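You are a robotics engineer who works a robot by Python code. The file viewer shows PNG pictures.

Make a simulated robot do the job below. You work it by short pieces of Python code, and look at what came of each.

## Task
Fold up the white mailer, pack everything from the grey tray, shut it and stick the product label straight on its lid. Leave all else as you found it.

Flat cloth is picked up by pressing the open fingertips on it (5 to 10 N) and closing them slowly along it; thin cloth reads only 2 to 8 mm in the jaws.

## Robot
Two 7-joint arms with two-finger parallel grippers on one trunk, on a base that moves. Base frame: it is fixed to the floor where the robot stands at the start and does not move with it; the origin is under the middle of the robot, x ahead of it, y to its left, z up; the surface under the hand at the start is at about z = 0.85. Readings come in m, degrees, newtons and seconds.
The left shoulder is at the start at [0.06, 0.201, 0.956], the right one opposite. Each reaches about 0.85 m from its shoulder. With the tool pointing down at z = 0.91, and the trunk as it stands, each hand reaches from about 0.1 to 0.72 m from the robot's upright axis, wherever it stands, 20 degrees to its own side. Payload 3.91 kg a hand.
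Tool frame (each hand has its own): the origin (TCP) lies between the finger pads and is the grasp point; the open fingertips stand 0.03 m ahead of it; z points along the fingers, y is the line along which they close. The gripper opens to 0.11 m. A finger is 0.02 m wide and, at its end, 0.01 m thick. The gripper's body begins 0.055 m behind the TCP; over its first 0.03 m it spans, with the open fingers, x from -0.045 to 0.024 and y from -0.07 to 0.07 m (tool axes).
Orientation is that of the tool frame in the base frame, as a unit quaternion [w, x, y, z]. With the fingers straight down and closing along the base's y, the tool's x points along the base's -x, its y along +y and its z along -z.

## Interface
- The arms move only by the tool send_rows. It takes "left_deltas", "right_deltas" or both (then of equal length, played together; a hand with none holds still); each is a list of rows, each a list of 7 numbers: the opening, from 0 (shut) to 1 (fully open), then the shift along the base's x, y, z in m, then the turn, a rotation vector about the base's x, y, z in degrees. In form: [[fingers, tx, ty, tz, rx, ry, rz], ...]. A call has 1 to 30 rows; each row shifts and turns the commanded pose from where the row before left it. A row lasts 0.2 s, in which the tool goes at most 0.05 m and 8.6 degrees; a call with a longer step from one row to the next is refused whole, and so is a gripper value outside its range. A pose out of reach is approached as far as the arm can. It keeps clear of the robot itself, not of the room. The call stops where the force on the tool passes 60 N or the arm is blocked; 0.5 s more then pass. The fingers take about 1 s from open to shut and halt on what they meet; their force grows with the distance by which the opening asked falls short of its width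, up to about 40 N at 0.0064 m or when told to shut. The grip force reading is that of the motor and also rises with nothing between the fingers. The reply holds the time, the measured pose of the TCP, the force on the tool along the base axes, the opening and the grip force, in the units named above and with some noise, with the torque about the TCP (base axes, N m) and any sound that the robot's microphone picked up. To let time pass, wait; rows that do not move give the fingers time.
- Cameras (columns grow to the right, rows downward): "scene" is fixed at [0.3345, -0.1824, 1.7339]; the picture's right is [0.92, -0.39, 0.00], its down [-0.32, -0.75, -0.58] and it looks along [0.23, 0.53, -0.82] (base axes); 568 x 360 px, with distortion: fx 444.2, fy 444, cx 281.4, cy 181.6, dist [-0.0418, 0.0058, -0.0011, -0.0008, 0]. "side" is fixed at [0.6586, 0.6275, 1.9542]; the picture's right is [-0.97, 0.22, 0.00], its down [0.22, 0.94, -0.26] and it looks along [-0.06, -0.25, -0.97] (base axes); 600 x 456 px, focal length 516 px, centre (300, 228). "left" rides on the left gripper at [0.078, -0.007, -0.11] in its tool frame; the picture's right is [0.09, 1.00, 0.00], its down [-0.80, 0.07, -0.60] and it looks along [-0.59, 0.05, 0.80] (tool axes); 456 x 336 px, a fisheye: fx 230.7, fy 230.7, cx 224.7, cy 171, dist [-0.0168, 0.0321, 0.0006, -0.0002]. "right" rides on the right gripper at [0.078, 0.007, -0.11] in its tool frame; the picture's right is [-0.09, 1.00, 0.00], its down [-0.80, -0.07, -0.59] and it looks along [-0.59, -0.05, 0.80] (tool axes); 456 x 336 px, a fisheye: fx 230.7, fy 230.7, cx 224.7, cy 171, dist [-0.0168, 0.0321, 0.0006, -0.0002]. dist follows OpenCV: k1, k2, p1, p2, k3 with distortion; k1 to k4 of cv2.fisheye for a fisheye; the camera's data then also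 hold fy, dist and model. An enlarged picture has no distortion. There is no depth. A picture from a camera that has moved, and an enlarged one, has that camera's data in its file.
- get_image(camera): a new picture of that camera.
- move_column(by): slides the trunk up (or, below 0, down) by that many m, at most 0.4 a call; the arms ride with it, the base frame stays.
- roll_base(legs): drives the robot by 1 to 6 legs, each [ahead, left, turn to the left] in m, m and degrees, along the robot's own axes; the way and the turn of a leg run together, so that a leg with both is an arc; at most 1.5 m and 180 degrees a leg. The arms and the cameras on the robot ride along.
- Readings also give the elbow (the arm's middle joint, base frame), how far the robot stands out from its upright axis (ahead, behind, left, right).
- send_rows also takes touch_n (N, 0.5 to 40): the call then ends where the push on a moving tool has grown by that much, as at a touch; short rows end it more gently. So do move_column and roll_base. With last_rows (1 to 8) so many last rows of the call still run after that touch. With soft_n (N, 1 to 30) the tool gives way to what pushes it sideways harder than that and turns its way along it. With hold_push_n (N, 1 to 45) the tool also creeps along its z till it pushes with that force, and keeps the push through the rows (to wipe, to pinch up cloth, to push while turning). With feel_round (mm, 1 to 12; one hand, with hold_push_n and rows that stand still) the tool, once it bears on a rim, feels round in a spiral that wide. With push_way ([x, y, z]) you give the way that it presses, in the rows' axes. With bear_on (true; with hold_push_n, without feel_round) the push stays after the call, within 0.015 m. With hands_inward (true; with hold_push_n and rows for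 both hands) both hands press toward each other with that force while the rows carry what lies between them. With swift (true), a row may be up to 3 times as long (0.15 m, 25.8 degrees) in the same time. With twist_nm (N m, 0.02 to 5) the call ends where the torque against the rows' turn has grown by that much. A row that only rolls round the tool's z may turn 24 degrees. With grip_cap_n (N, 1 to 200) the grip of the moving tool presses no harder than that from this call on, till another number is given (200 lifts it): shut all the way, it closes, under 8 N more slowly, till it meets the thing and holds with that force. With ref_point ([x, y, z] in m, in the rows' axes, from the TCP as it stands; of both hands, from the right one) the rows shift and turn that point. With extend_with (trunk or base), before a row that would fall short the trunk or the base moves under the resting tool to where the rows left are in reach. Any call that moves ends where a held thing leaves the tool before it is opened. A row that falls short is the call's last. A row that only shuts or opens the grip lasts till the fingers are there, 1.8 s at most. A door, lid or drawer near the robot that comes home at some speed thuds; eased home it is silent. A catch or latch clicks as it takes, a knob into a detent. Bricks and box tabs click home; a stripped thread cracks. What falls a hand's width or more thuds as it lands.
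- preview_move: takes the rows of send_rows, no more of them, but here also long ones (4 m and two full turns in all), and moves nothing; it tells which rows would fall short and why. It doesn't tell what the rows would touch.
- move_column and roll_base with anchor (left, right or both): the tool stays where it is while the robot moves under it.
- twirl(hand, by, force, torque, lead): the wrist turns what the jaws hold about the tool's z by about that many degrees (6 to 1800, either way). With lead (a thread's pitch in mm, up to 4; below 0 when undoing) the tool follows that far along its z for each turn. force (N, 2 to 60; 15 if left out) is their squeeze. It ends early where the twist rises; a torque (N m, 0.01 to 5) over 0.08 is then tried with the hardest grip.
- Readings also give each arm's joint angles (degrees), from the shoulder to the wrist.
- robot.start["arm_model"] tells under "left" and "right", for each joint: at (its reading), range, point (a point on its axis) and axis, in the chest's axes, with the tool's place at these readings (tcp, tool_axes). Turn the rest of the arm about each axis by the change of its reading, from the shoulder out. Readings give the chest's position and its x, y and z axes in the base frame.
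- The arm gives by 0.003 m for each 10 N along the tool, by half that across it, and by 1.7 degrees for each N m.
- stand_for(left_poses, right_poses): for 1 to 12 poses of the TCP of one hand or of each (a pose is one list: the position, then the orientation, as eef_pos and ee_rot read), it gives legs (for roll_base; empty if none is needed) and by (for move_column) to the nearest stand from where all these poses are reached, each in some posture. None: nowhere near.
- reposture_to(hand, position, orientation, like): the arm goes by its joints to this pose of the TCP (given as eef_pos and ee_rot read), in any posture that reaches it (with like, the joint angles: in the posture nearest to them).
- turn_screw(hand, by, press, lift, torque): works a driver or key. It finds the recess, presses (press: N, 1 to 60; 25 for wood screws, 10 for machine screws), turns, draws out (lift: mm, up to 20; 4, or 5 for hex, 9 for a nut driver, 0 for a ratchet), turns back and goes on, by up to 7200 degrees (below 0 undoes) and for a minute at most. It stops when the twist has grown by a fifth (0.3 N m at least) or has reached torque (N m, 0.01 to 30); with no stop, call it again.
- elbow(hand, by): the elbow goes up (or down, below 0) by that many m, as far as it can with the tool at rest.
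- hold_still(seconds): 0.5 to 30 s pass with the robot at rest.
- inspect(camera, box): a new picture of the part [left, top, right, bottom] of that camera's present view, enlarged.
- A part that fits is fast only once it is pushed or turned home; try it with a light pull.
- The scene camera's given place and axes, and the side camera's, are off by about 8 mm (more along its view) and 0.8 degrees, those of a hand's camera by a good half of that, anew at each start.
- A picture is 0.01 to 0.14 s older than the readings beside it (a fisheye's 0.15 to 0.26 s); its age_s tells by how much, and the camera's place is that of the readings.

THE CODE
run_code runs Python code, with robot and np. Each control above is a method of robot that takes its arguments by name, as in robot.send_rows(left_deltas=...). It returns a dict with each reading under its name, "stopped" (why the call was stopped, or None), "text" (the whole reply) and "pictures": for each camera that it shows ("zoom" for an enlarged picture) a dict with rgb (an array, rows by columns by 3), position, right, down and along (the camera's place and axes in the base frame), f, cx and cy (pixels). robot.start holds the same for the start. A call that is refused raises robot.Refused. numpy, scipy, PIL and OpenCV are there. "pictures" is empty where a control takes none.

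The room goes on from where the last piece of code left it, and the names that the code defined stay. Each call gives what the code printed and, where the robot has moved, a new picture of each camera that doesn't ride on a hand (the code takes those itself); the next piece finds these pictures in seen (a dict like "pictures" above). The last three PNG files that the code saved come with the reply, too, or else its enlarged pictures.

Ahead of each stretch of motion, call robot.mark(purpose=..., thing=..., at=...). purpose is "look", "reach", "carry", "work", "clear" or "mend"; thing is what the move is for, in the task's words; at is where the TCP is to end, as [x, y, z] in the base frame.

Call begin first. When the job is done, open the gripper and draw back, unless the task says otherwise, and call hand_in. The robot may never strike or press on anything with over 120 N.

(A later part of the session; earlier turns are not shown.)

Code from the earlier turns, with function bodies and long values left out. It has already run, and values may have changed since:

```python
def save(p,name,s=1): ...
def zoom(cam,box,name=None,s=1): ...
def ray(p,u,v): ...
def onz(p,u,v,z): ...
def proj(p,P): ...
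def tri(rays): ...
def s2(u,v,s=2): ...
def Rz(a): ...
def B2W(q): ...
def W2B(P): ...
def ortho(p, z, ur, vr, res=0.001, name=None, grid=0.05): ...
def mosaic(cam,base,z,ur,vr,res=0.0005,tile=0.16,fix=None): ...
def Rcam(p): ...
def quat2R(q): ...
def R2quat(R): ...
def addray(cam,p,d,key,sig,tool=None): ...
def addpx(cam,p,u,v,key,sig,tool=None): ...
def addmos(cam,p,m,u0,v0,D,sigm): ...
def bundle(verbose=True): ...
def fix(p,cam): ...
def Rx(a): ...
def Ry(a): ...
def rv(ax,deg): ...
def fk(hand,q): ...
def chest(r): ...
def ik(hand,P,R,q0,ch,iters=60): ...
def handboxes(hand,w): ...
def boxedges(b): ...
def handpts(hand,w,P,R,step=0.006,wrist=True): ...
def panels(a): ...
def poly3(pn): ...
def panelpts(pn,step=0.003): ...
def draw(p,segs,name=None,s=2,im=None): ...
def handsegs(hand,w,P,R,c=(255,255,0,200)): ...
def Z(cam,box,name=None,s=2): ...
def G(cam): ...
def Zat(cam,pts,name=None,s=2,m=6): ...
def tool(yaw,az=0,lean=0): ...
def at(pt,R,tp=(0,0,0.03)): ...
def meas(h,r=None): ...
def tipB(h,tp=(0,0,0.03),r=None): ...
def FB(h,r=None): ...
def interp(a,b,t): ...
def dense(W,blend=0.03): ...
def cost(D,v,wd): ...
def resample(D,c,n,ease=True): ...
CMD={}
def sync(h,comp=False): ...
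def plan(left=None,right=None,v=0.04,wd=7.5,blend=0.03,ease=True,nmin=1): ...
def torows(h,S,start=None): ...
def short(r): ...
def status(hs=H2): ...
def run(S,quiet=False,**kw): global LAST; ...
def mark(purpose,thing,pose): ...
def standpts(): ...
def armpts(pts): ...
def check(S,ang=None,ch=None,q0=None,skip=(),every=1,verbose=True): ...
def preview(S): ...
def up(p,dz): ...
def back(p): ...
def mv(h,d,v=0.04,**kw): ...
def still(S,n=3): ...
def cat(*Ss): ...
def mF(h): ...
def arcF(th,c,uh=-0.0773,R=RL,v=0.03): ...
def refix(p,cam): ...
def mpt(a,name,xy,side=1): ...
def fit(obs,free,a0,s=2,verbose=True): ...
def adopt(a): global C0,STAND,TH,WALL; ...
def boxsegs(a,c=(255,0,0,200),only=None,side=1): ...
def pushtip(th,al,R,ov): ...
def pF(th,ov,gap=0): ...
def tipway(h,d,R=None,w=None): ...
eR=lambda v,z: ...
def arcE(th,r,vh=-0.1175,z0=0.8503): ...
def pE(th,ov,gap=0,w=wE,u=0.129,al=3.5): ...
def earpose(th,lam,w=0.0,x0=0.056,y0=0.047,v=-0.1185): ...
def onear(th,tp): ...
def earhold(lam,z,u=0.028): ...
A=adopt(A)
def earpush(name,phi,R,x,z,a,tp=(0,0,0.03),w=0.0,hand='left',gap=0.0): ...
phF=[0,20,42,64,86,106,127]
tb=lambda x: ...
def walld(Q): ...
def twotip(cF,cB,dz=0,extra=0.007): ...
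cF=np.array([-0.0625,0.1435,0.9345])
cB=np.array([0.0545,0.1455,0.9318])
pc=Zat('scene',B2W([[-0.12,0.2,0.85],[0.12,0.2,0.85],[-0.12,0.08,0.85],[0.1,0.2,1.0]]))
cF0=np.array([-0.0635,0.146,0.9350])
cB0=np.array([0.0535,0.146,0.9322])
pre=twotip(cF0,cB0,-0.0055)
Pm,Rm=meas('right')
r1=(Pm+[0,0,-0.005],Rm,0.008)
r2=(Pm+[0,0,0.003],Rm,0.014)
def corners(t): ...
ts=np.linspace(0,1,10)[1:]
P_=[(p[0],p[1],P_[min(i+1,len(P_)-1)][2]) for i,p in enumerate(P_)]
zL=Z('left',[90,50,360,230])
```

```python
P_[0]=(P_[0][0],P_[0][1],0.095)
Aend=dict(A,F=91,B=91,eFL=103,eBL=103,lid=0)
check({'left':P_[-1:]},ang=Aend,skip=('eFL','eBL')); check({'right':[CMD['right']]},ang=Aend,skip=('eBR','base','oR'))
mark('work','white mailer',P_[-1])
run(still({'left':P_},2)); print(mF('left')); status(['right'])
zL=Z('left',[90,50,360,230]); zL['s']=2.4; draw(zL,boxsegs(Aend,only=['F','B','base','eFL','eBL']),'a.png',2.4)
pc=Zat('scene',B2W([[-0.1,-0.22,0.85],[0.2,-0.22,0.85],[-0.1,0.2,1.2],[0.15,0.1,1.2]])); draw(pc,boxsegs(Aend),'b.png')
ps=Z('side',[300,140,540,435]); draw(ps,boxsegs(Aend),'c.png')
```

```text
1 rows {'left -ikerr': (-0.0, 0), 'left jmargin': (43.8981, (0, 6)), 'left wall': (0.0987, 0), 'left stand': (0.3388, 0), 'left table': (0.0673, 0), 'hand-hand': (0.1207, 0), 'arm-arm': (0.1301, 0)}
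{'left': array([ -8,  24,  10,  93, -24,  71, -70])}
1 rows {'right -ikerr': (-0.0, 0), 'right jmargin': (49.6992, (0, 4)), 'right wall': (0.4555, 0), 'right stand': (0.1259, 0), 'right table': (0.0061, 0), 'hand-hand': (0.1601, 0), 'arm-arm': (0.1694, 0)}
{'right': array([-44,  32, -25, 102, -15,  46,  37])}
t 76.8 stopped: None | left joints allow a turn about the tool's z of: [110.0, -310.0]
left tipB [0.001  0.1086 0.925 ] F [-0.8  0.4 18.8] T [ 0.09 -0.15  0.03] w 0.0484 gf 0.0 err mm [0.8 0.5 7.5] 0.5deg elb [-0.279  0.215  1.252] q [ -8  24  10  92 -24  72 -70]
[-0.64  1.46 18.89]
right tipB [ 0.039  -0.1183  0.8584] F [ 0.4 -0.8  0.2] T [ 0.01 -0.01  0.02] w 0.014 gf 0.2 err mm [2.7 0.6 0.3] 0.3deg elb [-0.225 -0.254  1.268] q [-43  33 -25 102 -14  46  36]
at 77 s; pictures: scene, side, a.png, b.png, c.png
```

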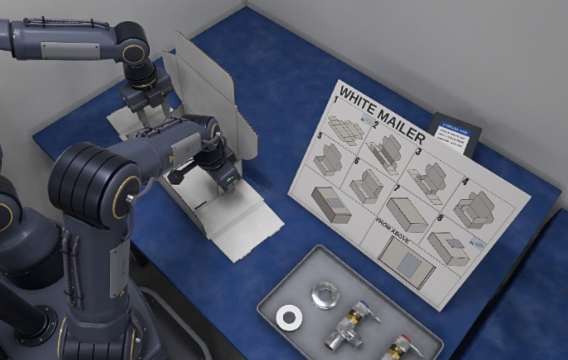

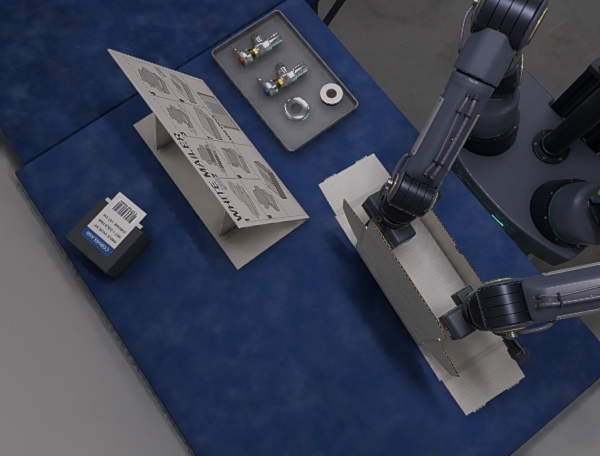

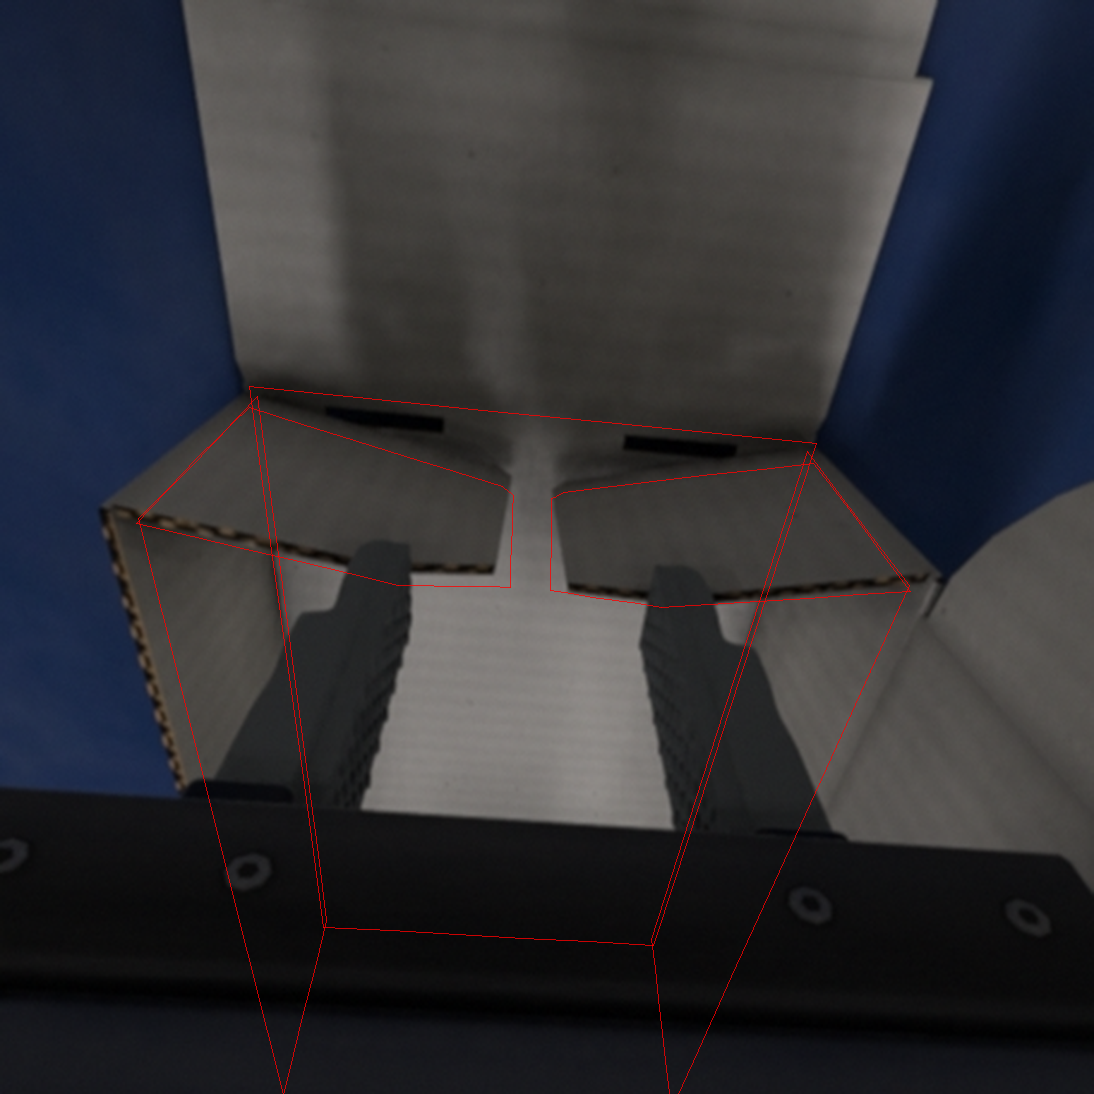

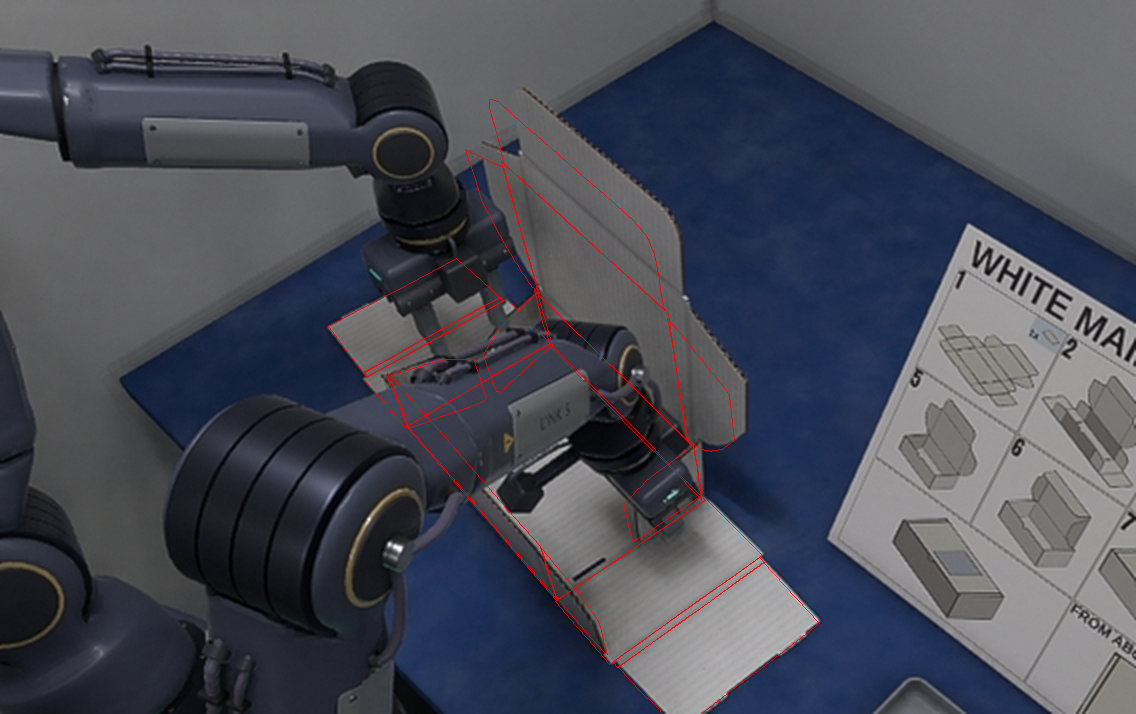

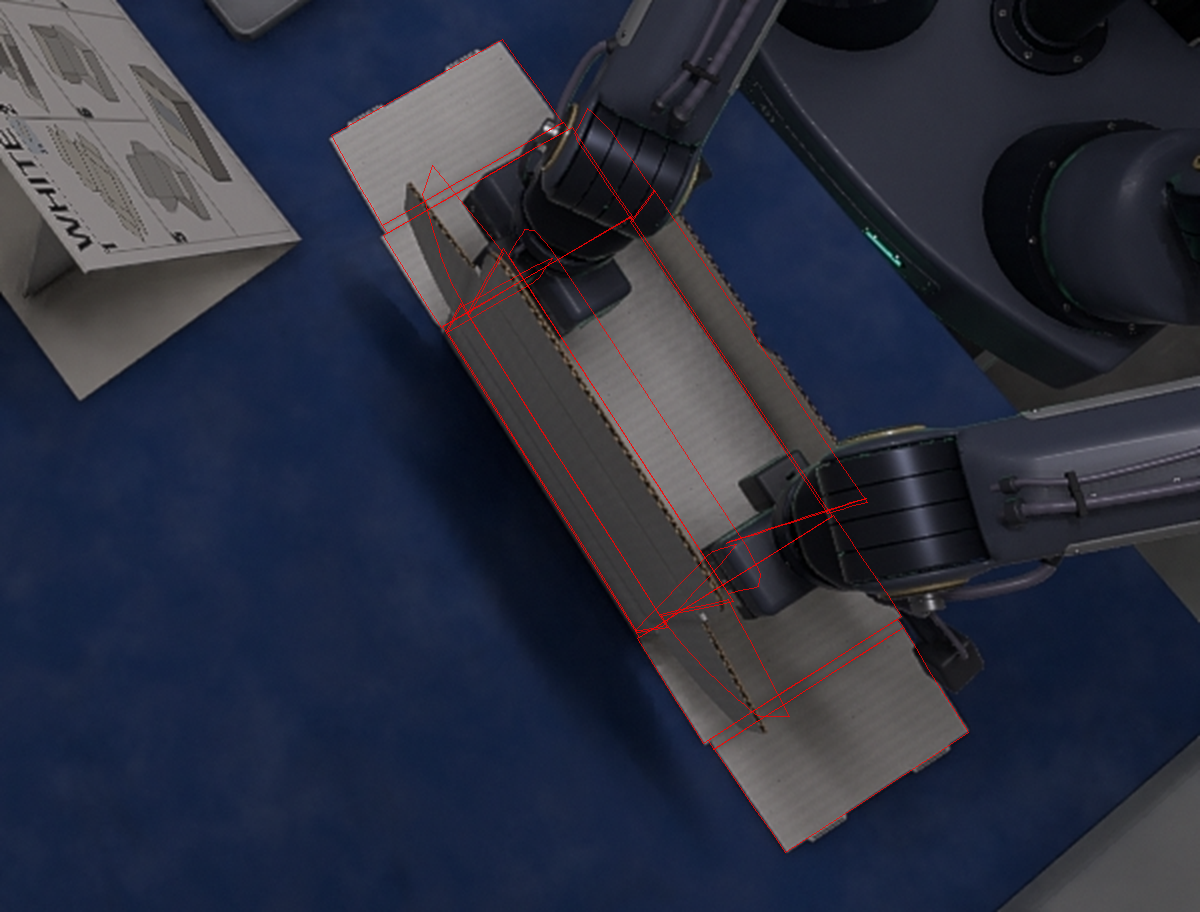

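```python
zL['s']=2.4
A=fit([(zL,104,508,'F',(0.078,-0.1202),-1),(zL,493,568,'eFL',(0.0755,0.06),0),(zL,569,588,'eBL',(0.0755,-0.06),0),(pc,689,297,'lid',(0.1548,-0.1125),0),(pc,519,149,'lid',(0.1548,0.1125),0),(ps,410,184,'dR',(0.07,0.1245),0),(ps,764,731,'dL',(0.07,-0.1245),0),(ps,786,852,'iL',(0.0764,-0.0733)),(ps,968,732,'iL',(0.0764,0.0733)),(ps,331,138,'iR',(0.0764,0.0733)),(ps,501,41,'iR',(0.0764,-0.0733))],['B','lid','F','eFL','eBL','du','dv','rot'],dict(Aend,F=87,B=87))
A=adopt(A)
mark('work','white mailer',CMD['left'])
run({'left':[CMD['left']]*5},hold_push_n=30,bear_on=True,push_way=[0,0,-1])
sync('right')
RB=tool(0,180,8)
def oR(u,v,z,w): return at([u,v,z],RB,(0,-w/2,0.03))+(w,)
WB2=[oR(0.037,-0.124,0.866,0.025),oR(0.032,-0.112,0.876,0.04),oR(0.03,-0.100,0.882,0.045),oR(0.03,-0.088,0.886,0.045)]
Sa={'right':WB2}; check(Sa,ang=dict(A,eBR=128),skip=('base','oR'))
RF=tool(0,180,6)
WF2=[earpush('eFR',p,RF,0.057,0.04,A,hand='right',gap=0.006 if p==0 else 0) for p in phF[:-1]+[130]]
print([tb(x) for x in WF2])
keep=CMD['right']; CMD['right']=WB2[-1]
Sb=plan(right=[oR(0.026,-0.099,0.905,0.045),oR(0.02,-0.105,0.942,0.045),at([-0.05,-0.15,0.95],RF)+(0.0,),at([-0.107,-0.176,0.942],RF)+(0.0,),WF2[0]],v=0.035,blend=0.015); check(Sb,ang=dict(A,eBR=63),skip=('eBR',))
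CMD['right']=WF2[0]; Sc=plan(right=WF2[1:],v=0.022,blend=0.01,ease=False); check(Sc,ang=dict(A,eBR=63),skip=('eFR',))
CMD['right']=keep
```

```text
{'B': 86.9, 'lid': -0.47, 'F': 87.51, 'eFL': 99.54, 'eBL': 101.7, 'du': 0.27, 'dv': 0.9, 'rot': 0.23} res mm [1.5 1.5 0.2 2.5 1.8 1.4 2.2 1.4 1.2 0.4 0.2]
box frame [0.3773 0.5103 0.    ] 17.571161260037673
t 78.0 stopped: None | left joints allow a turn about the tool's z of: [110.0, -310.0]
left tipB [0.0024 0.1061 0.9254] F [-1.2  0.2 30.5] T [ 0.11 -0.15  0.01] w 0.0475 gf 0.0 err mm [-0.3  0.1  9.2] 0.0deg elb [-0.278  0.215  1.252] q [ -8  24  10  92 -24  71 -69]
4 rows {'right -ikerr': (-0.0, 3), 'right jmargin': (54.3104, (0, 4)), 'right wall': (0.4017, 3), 'right stand': (0.1278, 0), 'right table': (0.0146, 0), 'right eBR': (0.001, 0), 'hand-hand': (0.0571, 3), 'arm-arm': (0.0667, 3)}
{'right': array([-46,  37, -22,  92, -11,  56,  39])}
[array([-0.0977, -0.1765,  0.8914]), array([-0.0753, -0.1782,  0.8914]), array([-0.0567, -0.1746,  0.8914]), array([-0.0382, -0.1625,  0.8914]), array([-0.0251, -0.1414,  0.8914]), array([-0.0204, -0.123 ,  0.8914]), array([-0.0235, -0.099 ,  0.8914])]
9 rows {'right -ikerr': (-0.0, 8), 'right jmargin': (29.0701, (8, 4)), 'right wall': (0.4093, 0), 'right stand': (0.1624, 0), 'right table': (0.0404, 8), 'hand-hand': (0.0629, 0), 'arm-arm': (0.0725, 0), 'right eFR': (0.0072, 8)}
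{'right': array([-54,   9, -27, 123, -21,  55,  46])}
6 rows {'right -ikerr': (-0.0, 5), 'right jmargin': (32.4042, (0, 4)), 'right wall': (0.4314, 5), 'right stand': (0.1715, 3), 'right table': (0.0404, 5), 'hand-hand': (0.0943, 5), 'arm-arm': (0.1039, 5)}
{'right': array([-51,  28, -25, 104, -12,  56,  41])}
at 78 s; pictures: scene, side
```

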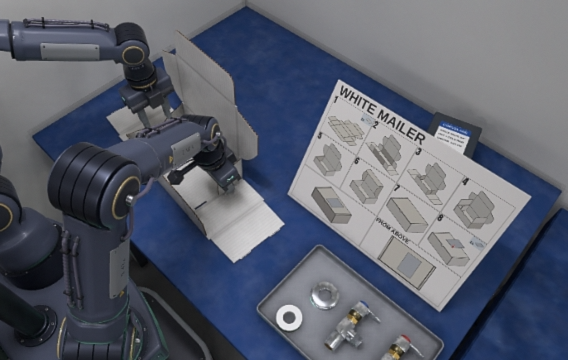

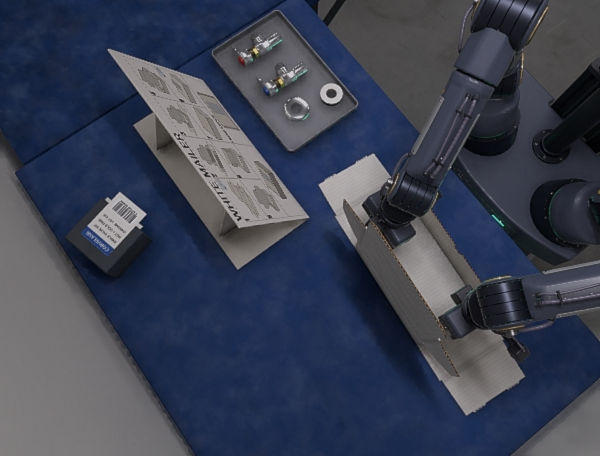

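```python
WB2=[oR(0.037,-0.124,0.866,0.025),oR(0.033,-0.112,0.876,0.04),oR(0.032,-0.098,0.882,0.045),oR(0.033,-0.085,0.886,0.045),oR(0.035,-0.076,0.886,0.045)]
mark('work','white mailer',WB2[-1])
run({'right':WB2})
WF2=[earpush('eFR',p,RF,0.057,0.04,A,hand='right',gap=0.006 if p==0 else 0) for p in [0,20,42,64,86,106,124,140]]
Sb=plan(right=[oR(0.028,-0.095,0.902,0.045),oR(0.02,-0.112,0.942,0.045),at([-0.05,-0.15,0.95],RF)+(0.0,),at([-0.107,-0.176,0.942],RF)+(0.0,),WF2[0]],v=0.035,blend=0.015)
mark('reach','white mailer',WF2[0]); run(Sb)
mark('work','white mailer',WF2[-1]); run(plan(right=WF2[1:],v=0.022,blend=0.01,ease=False))
wS=0.11; TPs=(0,-wS/2,0.03); RS=tool(0,-90,3.2)
sR=lambda v,z: at([0.0,v,z],RS,TPs)+(wS,)
Sd=plan(right=[at(tb(WF2[-1])+[0.012,-0.016,0.012],RF)+(0.0,),at([-0.015,-0.12,0.945],RF)+(0.0,),at([0.0,-0.21,0.95],RS)+(0.06,),sR(-0.289,0.90),sR(-0.289,0.856)],v=0.035,blend=0.02)
A.update(eBR=66,eFR=66)
check(Sd,ang=A,skip=('eFR',))
mark('reach','white mailer',Sd['right'][-1]); run(Sd); status(['left'])
ps=Zat('side',B2W([[-0.12,-0.3,0.85],[0.12,-0.3,0.85],[-0.15,0.0,0.95],[0.15,0.0,0.95]])); draw(ps,boxsegs(A,only=['F','eFR','base','eBR','oR','iR']),'a.png')
pc=Zat('scene',B2W([[-0.12,-0.3,0.85],[0.12,-0.3,0.85],[-0.12,0.0,0.95],[0.1,0.0,1.0]])); draw(pc,boxsegs(A,only=['F','eFR','base','eBR','oR','iR']),'b.png')
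zR=Z('right',[70,60,400,230]); zR['s']=2.4; draw(zR,boxsegs(A,only=['F','eFR','base','eBR','oR','iR']),'c.png',2.4)
```

```text
t 80.1 stopped: None | right joints allow a turn about the tool's z of: [180.0, -240.0]
right tipB [ 0.0345 -0.0536  0.8864] F [-1.6  0.1  0.4] T [-0.    0.03 -0.01] w 0.0456 gf 0.3 err mm [-0.5  0.   0.4] 0.2deg elb [-0.223 -0.22   1.258] q [-47  38 -22  90 -11  57  40]
t 82.4 stopped: None | right joints allow a turn about the tool's z of: [130.0, -220.0]
right tipB [-0.0978 -0.1764  0.892 ] F [-0.2  0.6  0.3] T [ 0.01  0.01 -0.03] w 0.0002 gf 29.2 err mm [-0.   0.2  0.6] 0.2deg elb [-0.317 -0.358  1.284] q [-52   9 -25 123 -22  55  46]
t 84.2 stopped: None | right joints allow a turn about the tool's z of: [190.0, -240.0]
right tipB [-0.0273 -0.0874  0.8915] F [ 0.6  0.  -0.3] T [-0.03 -0.02  0.02] w 0.0002 gf 29.3 err mm [0.7 2.1 0.1] 0.3deg elb [-0.259 -0.262  1.28 ] q [-51  28 -23 103 -13  56  43]
10 rows {'right -ikerr': (-0.0, 9), 'right jmargin': (45.0659, (9, 4)), 'right wall': (0.4329, 0), 'right stand': (0.1281, 9), 'right table': (0.0054, 9), 'hand-hand': (0.0941, 0), 'arm-arm': (0.1035, 0), 'right oR': (0.0107, 9), 'right iR': (0.0067, 9)}
{'right': array([-30,  22, -28, 107,  -8,  54,  15])}
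t 87.4 stopped: None | right joints allow a turn about the tool's z of: [220.0, -200.0]
right tipB [-0.     -0.2332  0.86  ] F [-0.8  0.5  0. ] T [-0.04  0.02  0.01] w 0.1099 gf 0.0 err mm [-0.   1.1  1. ] 0.4deg elb [-0.243 -0.321  1.274] q [-30  22 -27 107  -9  54  16]
left tipB [0.0015 0.105  0.9254] F [-0.6 -1.9 27.2] T [ 0.01 -0.19  0.  ] w 0.0475 gf 0.0 err mm [-1.2 -0.9  9.2] 0.2deg elb [-0.28   0.216  1.254] q [ -8  24  10  93 -24  71 -69]
at 87 s; pictures: scene, side, a.png, b.png, c.png
```

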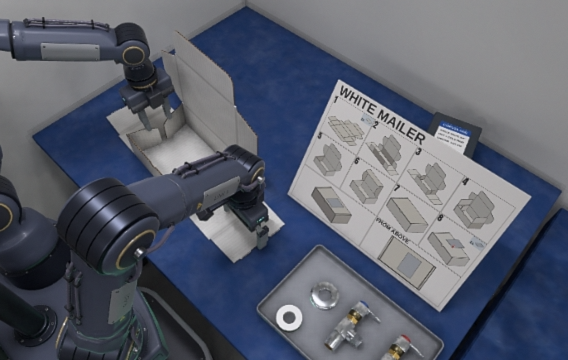

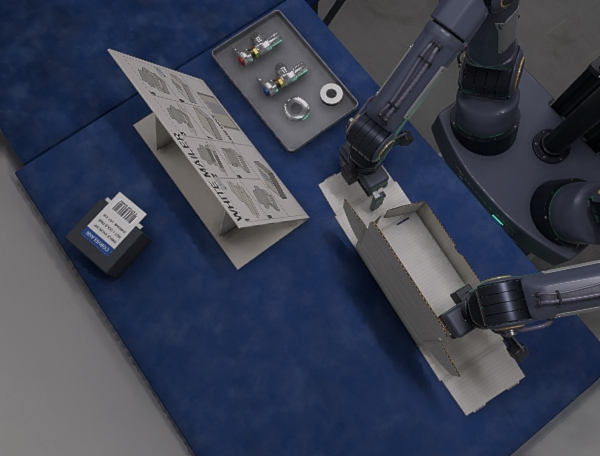

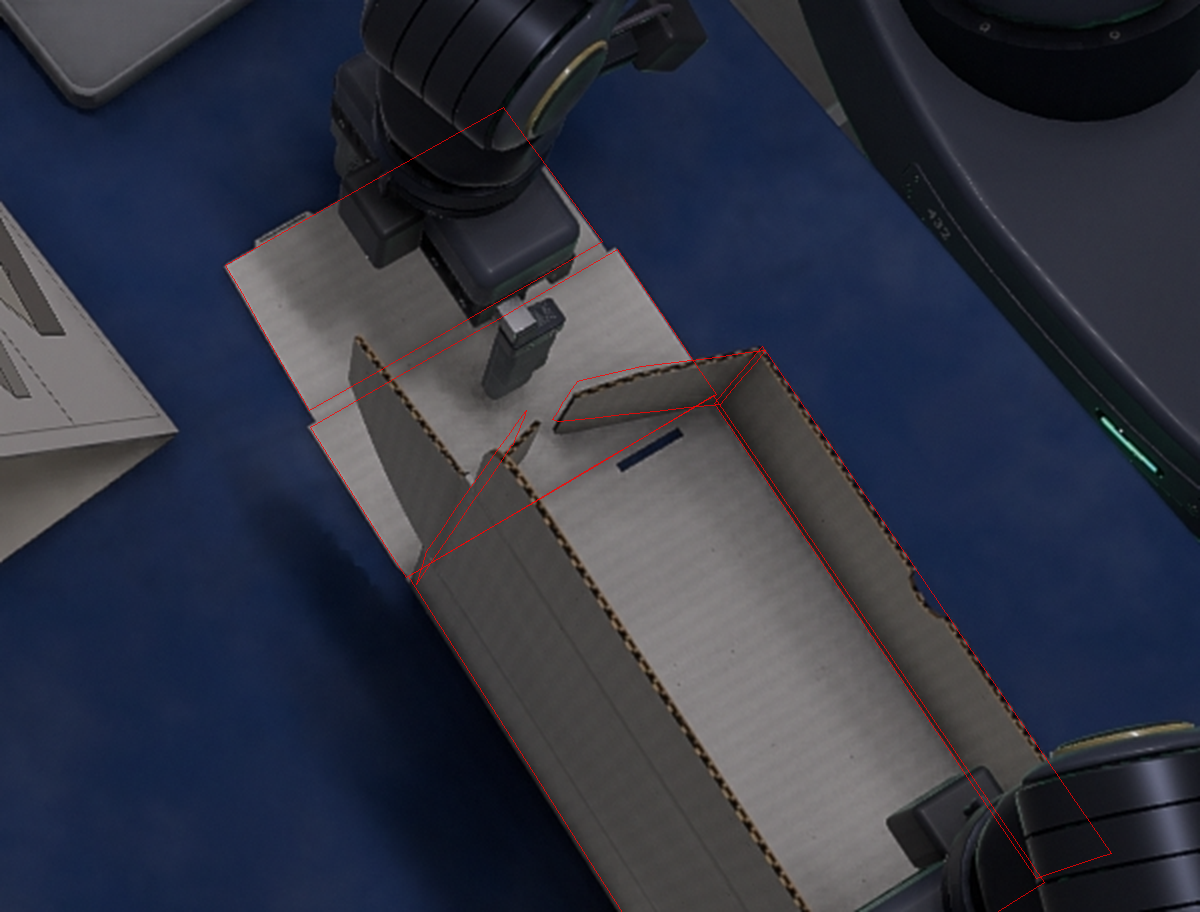

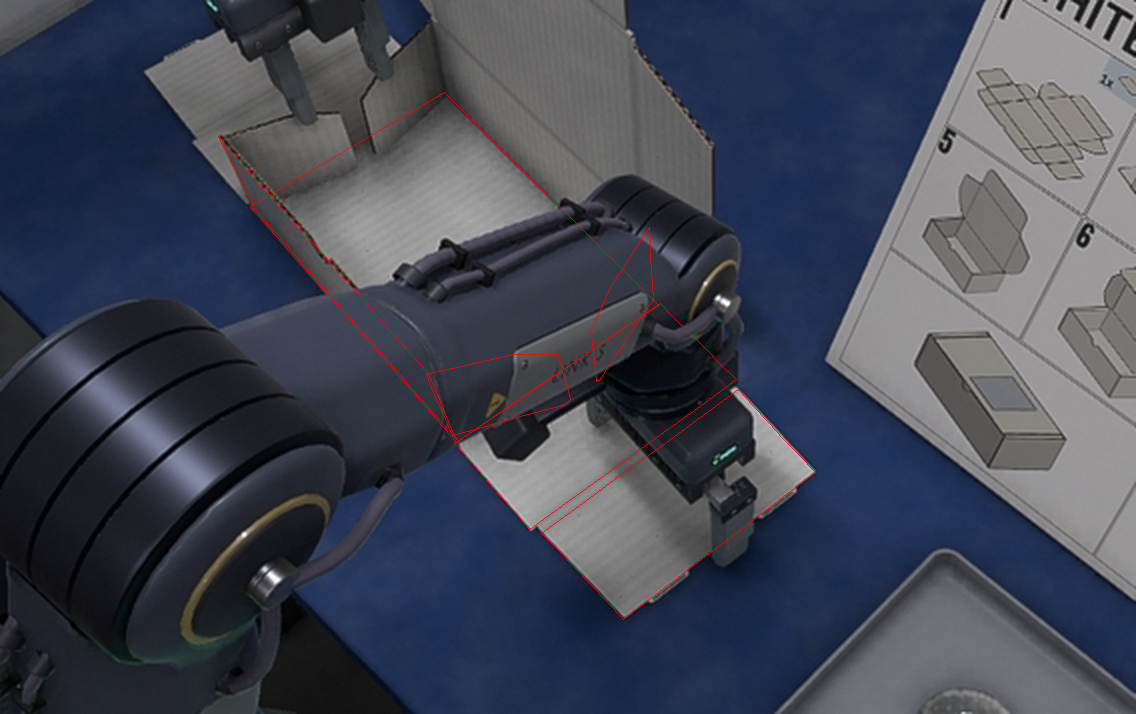

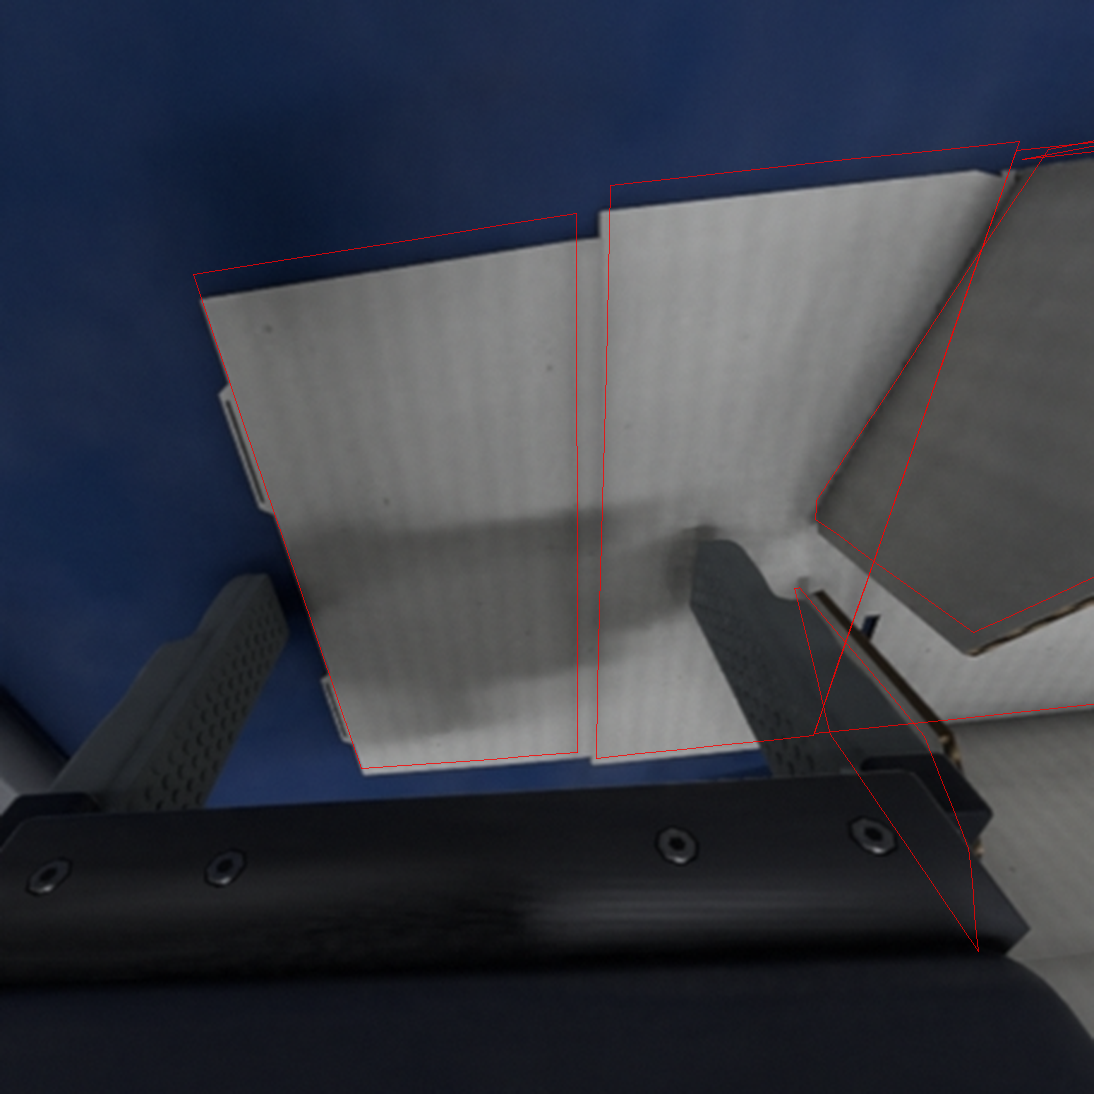

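```python
A.update(eBR=69,eFR=69)
sync('right')
wS=0.085; TPs=(0,-wS/2,0.03); RS=tool(0,-90,3.8)
sR=lambda v,z: at([0.001,v,z],RS,TPs)+(wS,)
a=sR(-0.289,0.857); b=sR(-0.288,0.8475); c=sR(-0.2765,0.8475)
mark('work','white mailer',c)
run(still({'right':[a,a,a,interp(a,b,0.6),b]+[interp(b,c,t) for t in (0.3,0.6,0.8,1)]},2))
print(mF('right'),tipB('right',TPs),tipB('right',(0,wS/2,0.03))); status(['left'])
zR=Z('right',[120,110,210,200]); draw(zR,[],'a.png',2.4)
```

```text
t 89.7 stopped: None | right joints allow a turn about the tool's z of: [220.0, -200.0]
right tipB [ 0.0035 -0.2407  0.8521] F [ -0.8 -11.4   7.4] T [-0.79 -0.02 -0.05] w 0.0864 gf 5.0 err mm [ 2.5 -5.9  1.8] 1.4deg elb [-0.24  -0.323  1.27 ] q [-29  23 -27 107  -9  53  15]
[ -1.39 -11.81   8.19] [ 0.0033 -0.2832  0.8503] [ 0.0036 -0.1982  0.8539]
left tipB [0.003  0.1058 0.925 ] F [ 0.1 -0.4 28.8] T [ 0.04 -0.16 -0.02] w 0.0473 gf 0.1 err mm [ 0.4 -0.1  8.8] 0.1deg elb [-0.28   0.216  1.254] q [ -8  24  10  93 -24  71 -69]
at 90 s; pictures: scene, side, a.png
```

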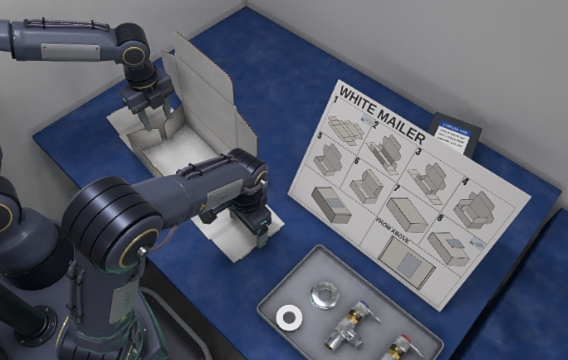

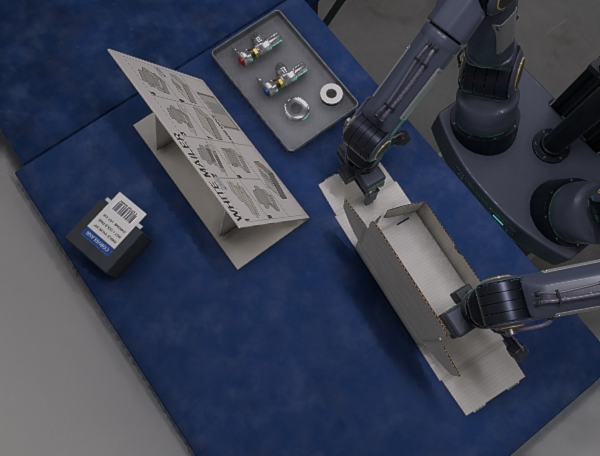

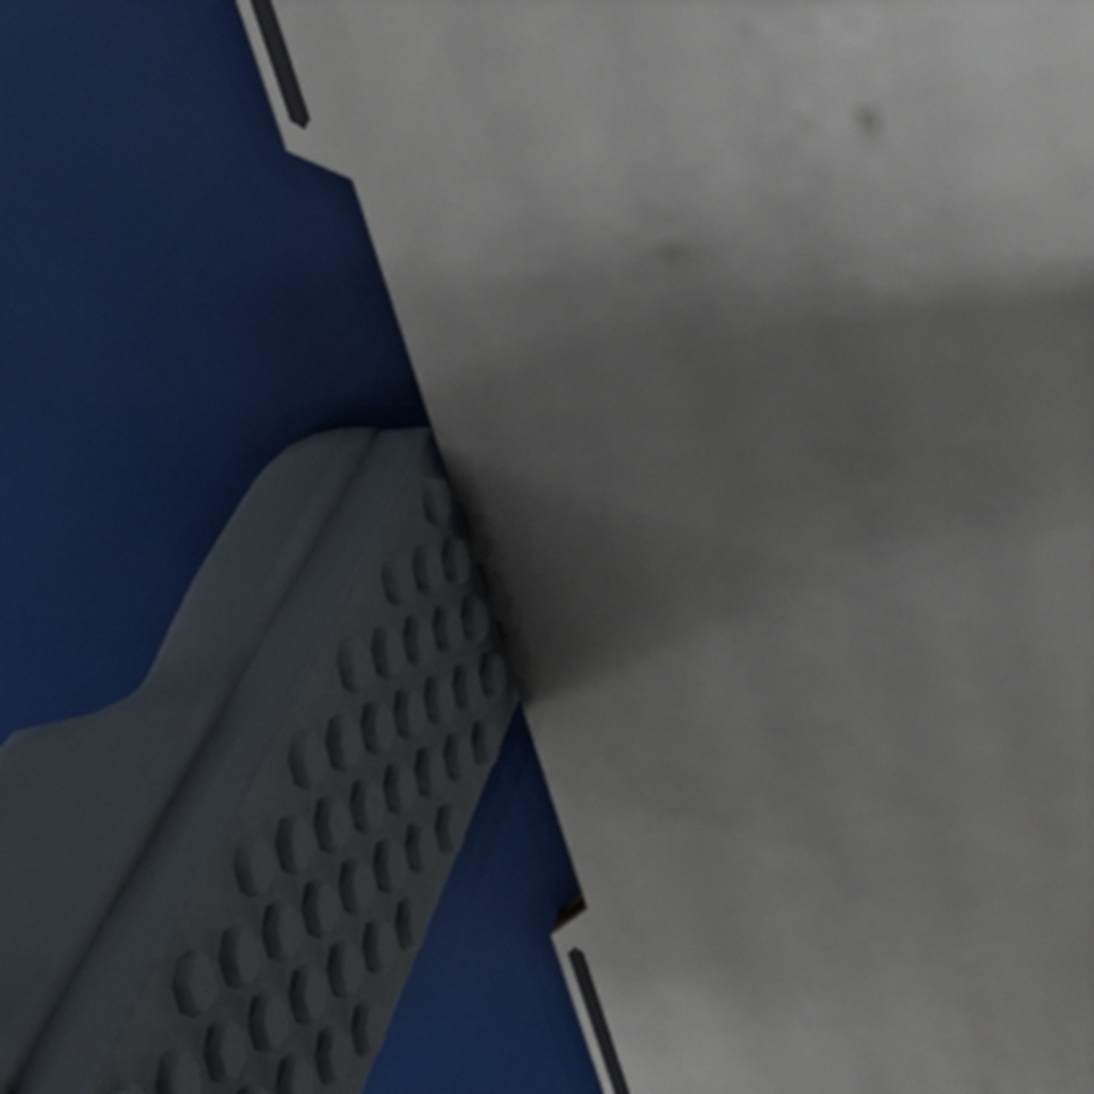

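```python
def arcS(th,c,vh=-0.2007,z0=0.8503):
    t=np.radians(th); r=0.0764-c
    return sR(vh-0.0066*np.cos(t/2)-r*np.cos(t),z0+0.0066*np.sin(t/2)+r*np.sin(t))
mark('work','white mailer',arcS(85,0.0045))
run({'right':[arcS(t,0.0055) for t in (-1,2,7,12)]})
print(tipB('right',TPs)); status(['left'])
pc=Zat('scene',B2W([[-0.12,-0.3,0.85],[0.12,-0.3,0.85],[-0.12,-0.1,0.9],[0.1,-0.1,0.95]])); draw(pc,boxsegs(dict(A,tR=6,iR=6),only=['oR','iR']),'b.png')
```

```text
t 90.9 stopped: None | right joints allow a turn about the tool's z of: [220.0, -200.0]
right tipB [ 0.0014 -0.2395  0.8664] F [ -0.9 -10.5   2. ] T [-0.45  0.03  0.01] w 0.0864 gf 5.6 err mm [ 0.5 -4.9 -2.1] 0.7deg elb [-0.245 -0.327  1.273] q [-29  21 -27 106  -9  56  15]
[ 0.0014 -0.2819  0.8641]
left tipB [0.0031 0.1057 0.925 ] F [-0.  -1.5 29.2] T [ 0.08 -0.16 -0.05] w 0.0475 gf 0.0 err mm [ 0.5 -0.3  8.8] 0.1deg elb [-0.28   0.216  1.254] q [ -8  24  10  93 -24  71 -69]
at 91 s; pictures: scene, side, b.png
```

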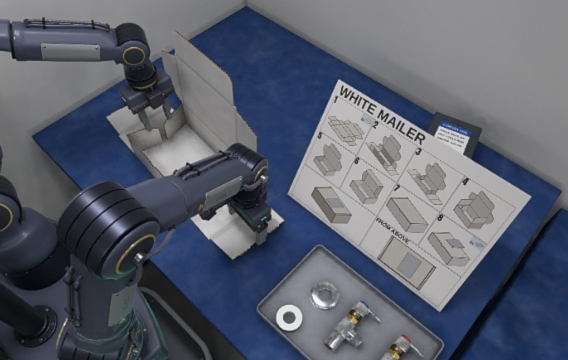

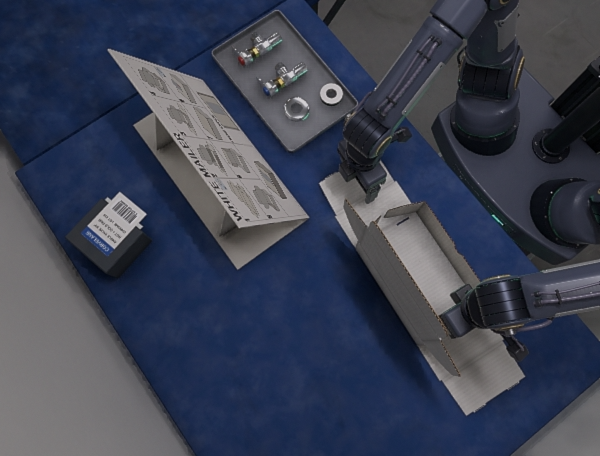

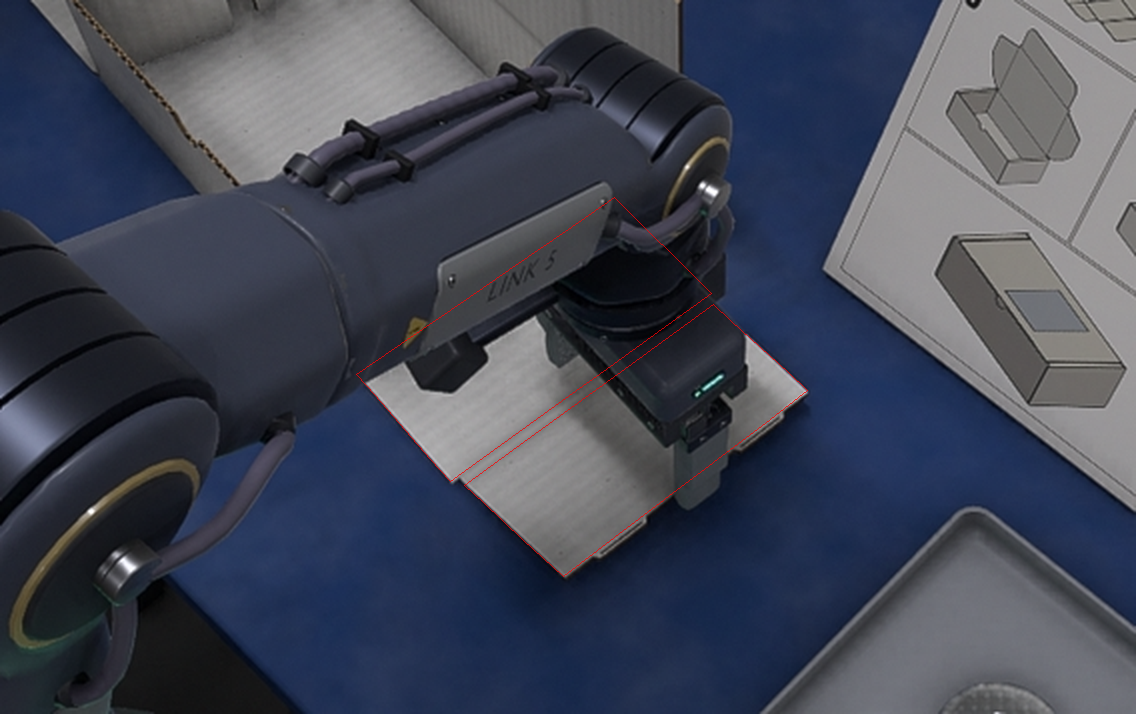

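```python
S={'right':[arcS(t,c) for t,c in ((18,0.0053),(27,0.005),(37,0.0048),(47,0.0045),(57,0.0042),(67,0.004),(77,0.004),(86,0.004))]}
run(S); print(tipB('right',TPs))
pc=Zat('scene',B2W([[-0.12,-0.3,0.85],[0.12,-0.3,0.85],[-0.12,-0.1,0.9],[0.1,-0.1,0.95]])); draw(pc,boxsegs(dict(A,tR=43,iR=43),only=['oR','iR']),'a.png')
RH_=tool(0,-90,8)
def iR_(v,z,w=0.0,R=RH_): return at([0.001,v,z],R,(0,w/2+0.008,0.03))+(w,)
W=[arcS(84,-0.009),at([0.001,-0.235,0.945],RS,(0,-0.03,0.03))+(0.06,),iR_(-0.272,0.935,0.0),iR_(-0.287,0.905),iR_(-0.288,0.882)]
S=plan(right=W,v=0.022,blend=0.012); check(S,ang=dict(A,tR=20,iR=20))
mark('reach','white mailer',W[-1]); run(S)
pc=Zat('scene',B2W([[-0.12,-0.3,0.85],[0.12,-0.3,0.85],[-0.12,-0.1,0.9],[0.1,-0.1,0.95]])); draw(pc,boxsegs(dict(A,tR=15,iR=15),only=['oR','iR']),'b.png')
ps=Zat('side',B2W([[-0.12,-0.32,0.85],[0.12,-0.32,0.85],[-0.12,-0.05,0.95],[0.12,-0.05,0.95]])); draw(ps,boxsegs(dict(A,tR=15,iR=15),only=['F','eFR','base','eBR','oR','iR']),'c.png')
```

```text
t 92.9 stopped: None | right joints allow a turn about the tool's z of: [210.0, -210.0]
right tipB [ 0.0025 -0.1677  0.9311] F [ 0.1 -0.3  0.7] T [-0.   -0.01 -0.03] w 0.0852 gf 0.1 err mm [1.6 0.4 1.2] 0.3deg elb [-0.26  -0.309  1.277] q [-40  22 -26  97  -7  67  24]
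[ 0.0026 -0.2101  0.9281]
10 rows {'right -ikerr': (-0.0002, 9), 'right jmargin': (45.0752, (2, 6)), 'right wall': (0.5158, 0), 'right stand': (0.1301, 9), 'right table': (0.0295, 9), 'hand-hand': (0.1766, 0), 'arm-arm': (0.1864, 0)}
{'right': array([-23,  16, -32, 105,  -4,  59,   1])}
t 95.2 stopped: None | right joints allow a turn about the tool's z of: [230.0, -180.0]
right tipB [ 0.0015 -0.2949  0.8786] F [-0.3  0.1 -0.1] T [ 0.   -0.02  0.04] w 0.0 gf 28.5 err mm [ 0.7  0.9 -2.3] 0.5deg elb [-0.267 -0.358  1.274] q [-22  16 -31 105  -4  59   1]
at 95 s; pictures: scene, side, a.png, b.png, c.png
```

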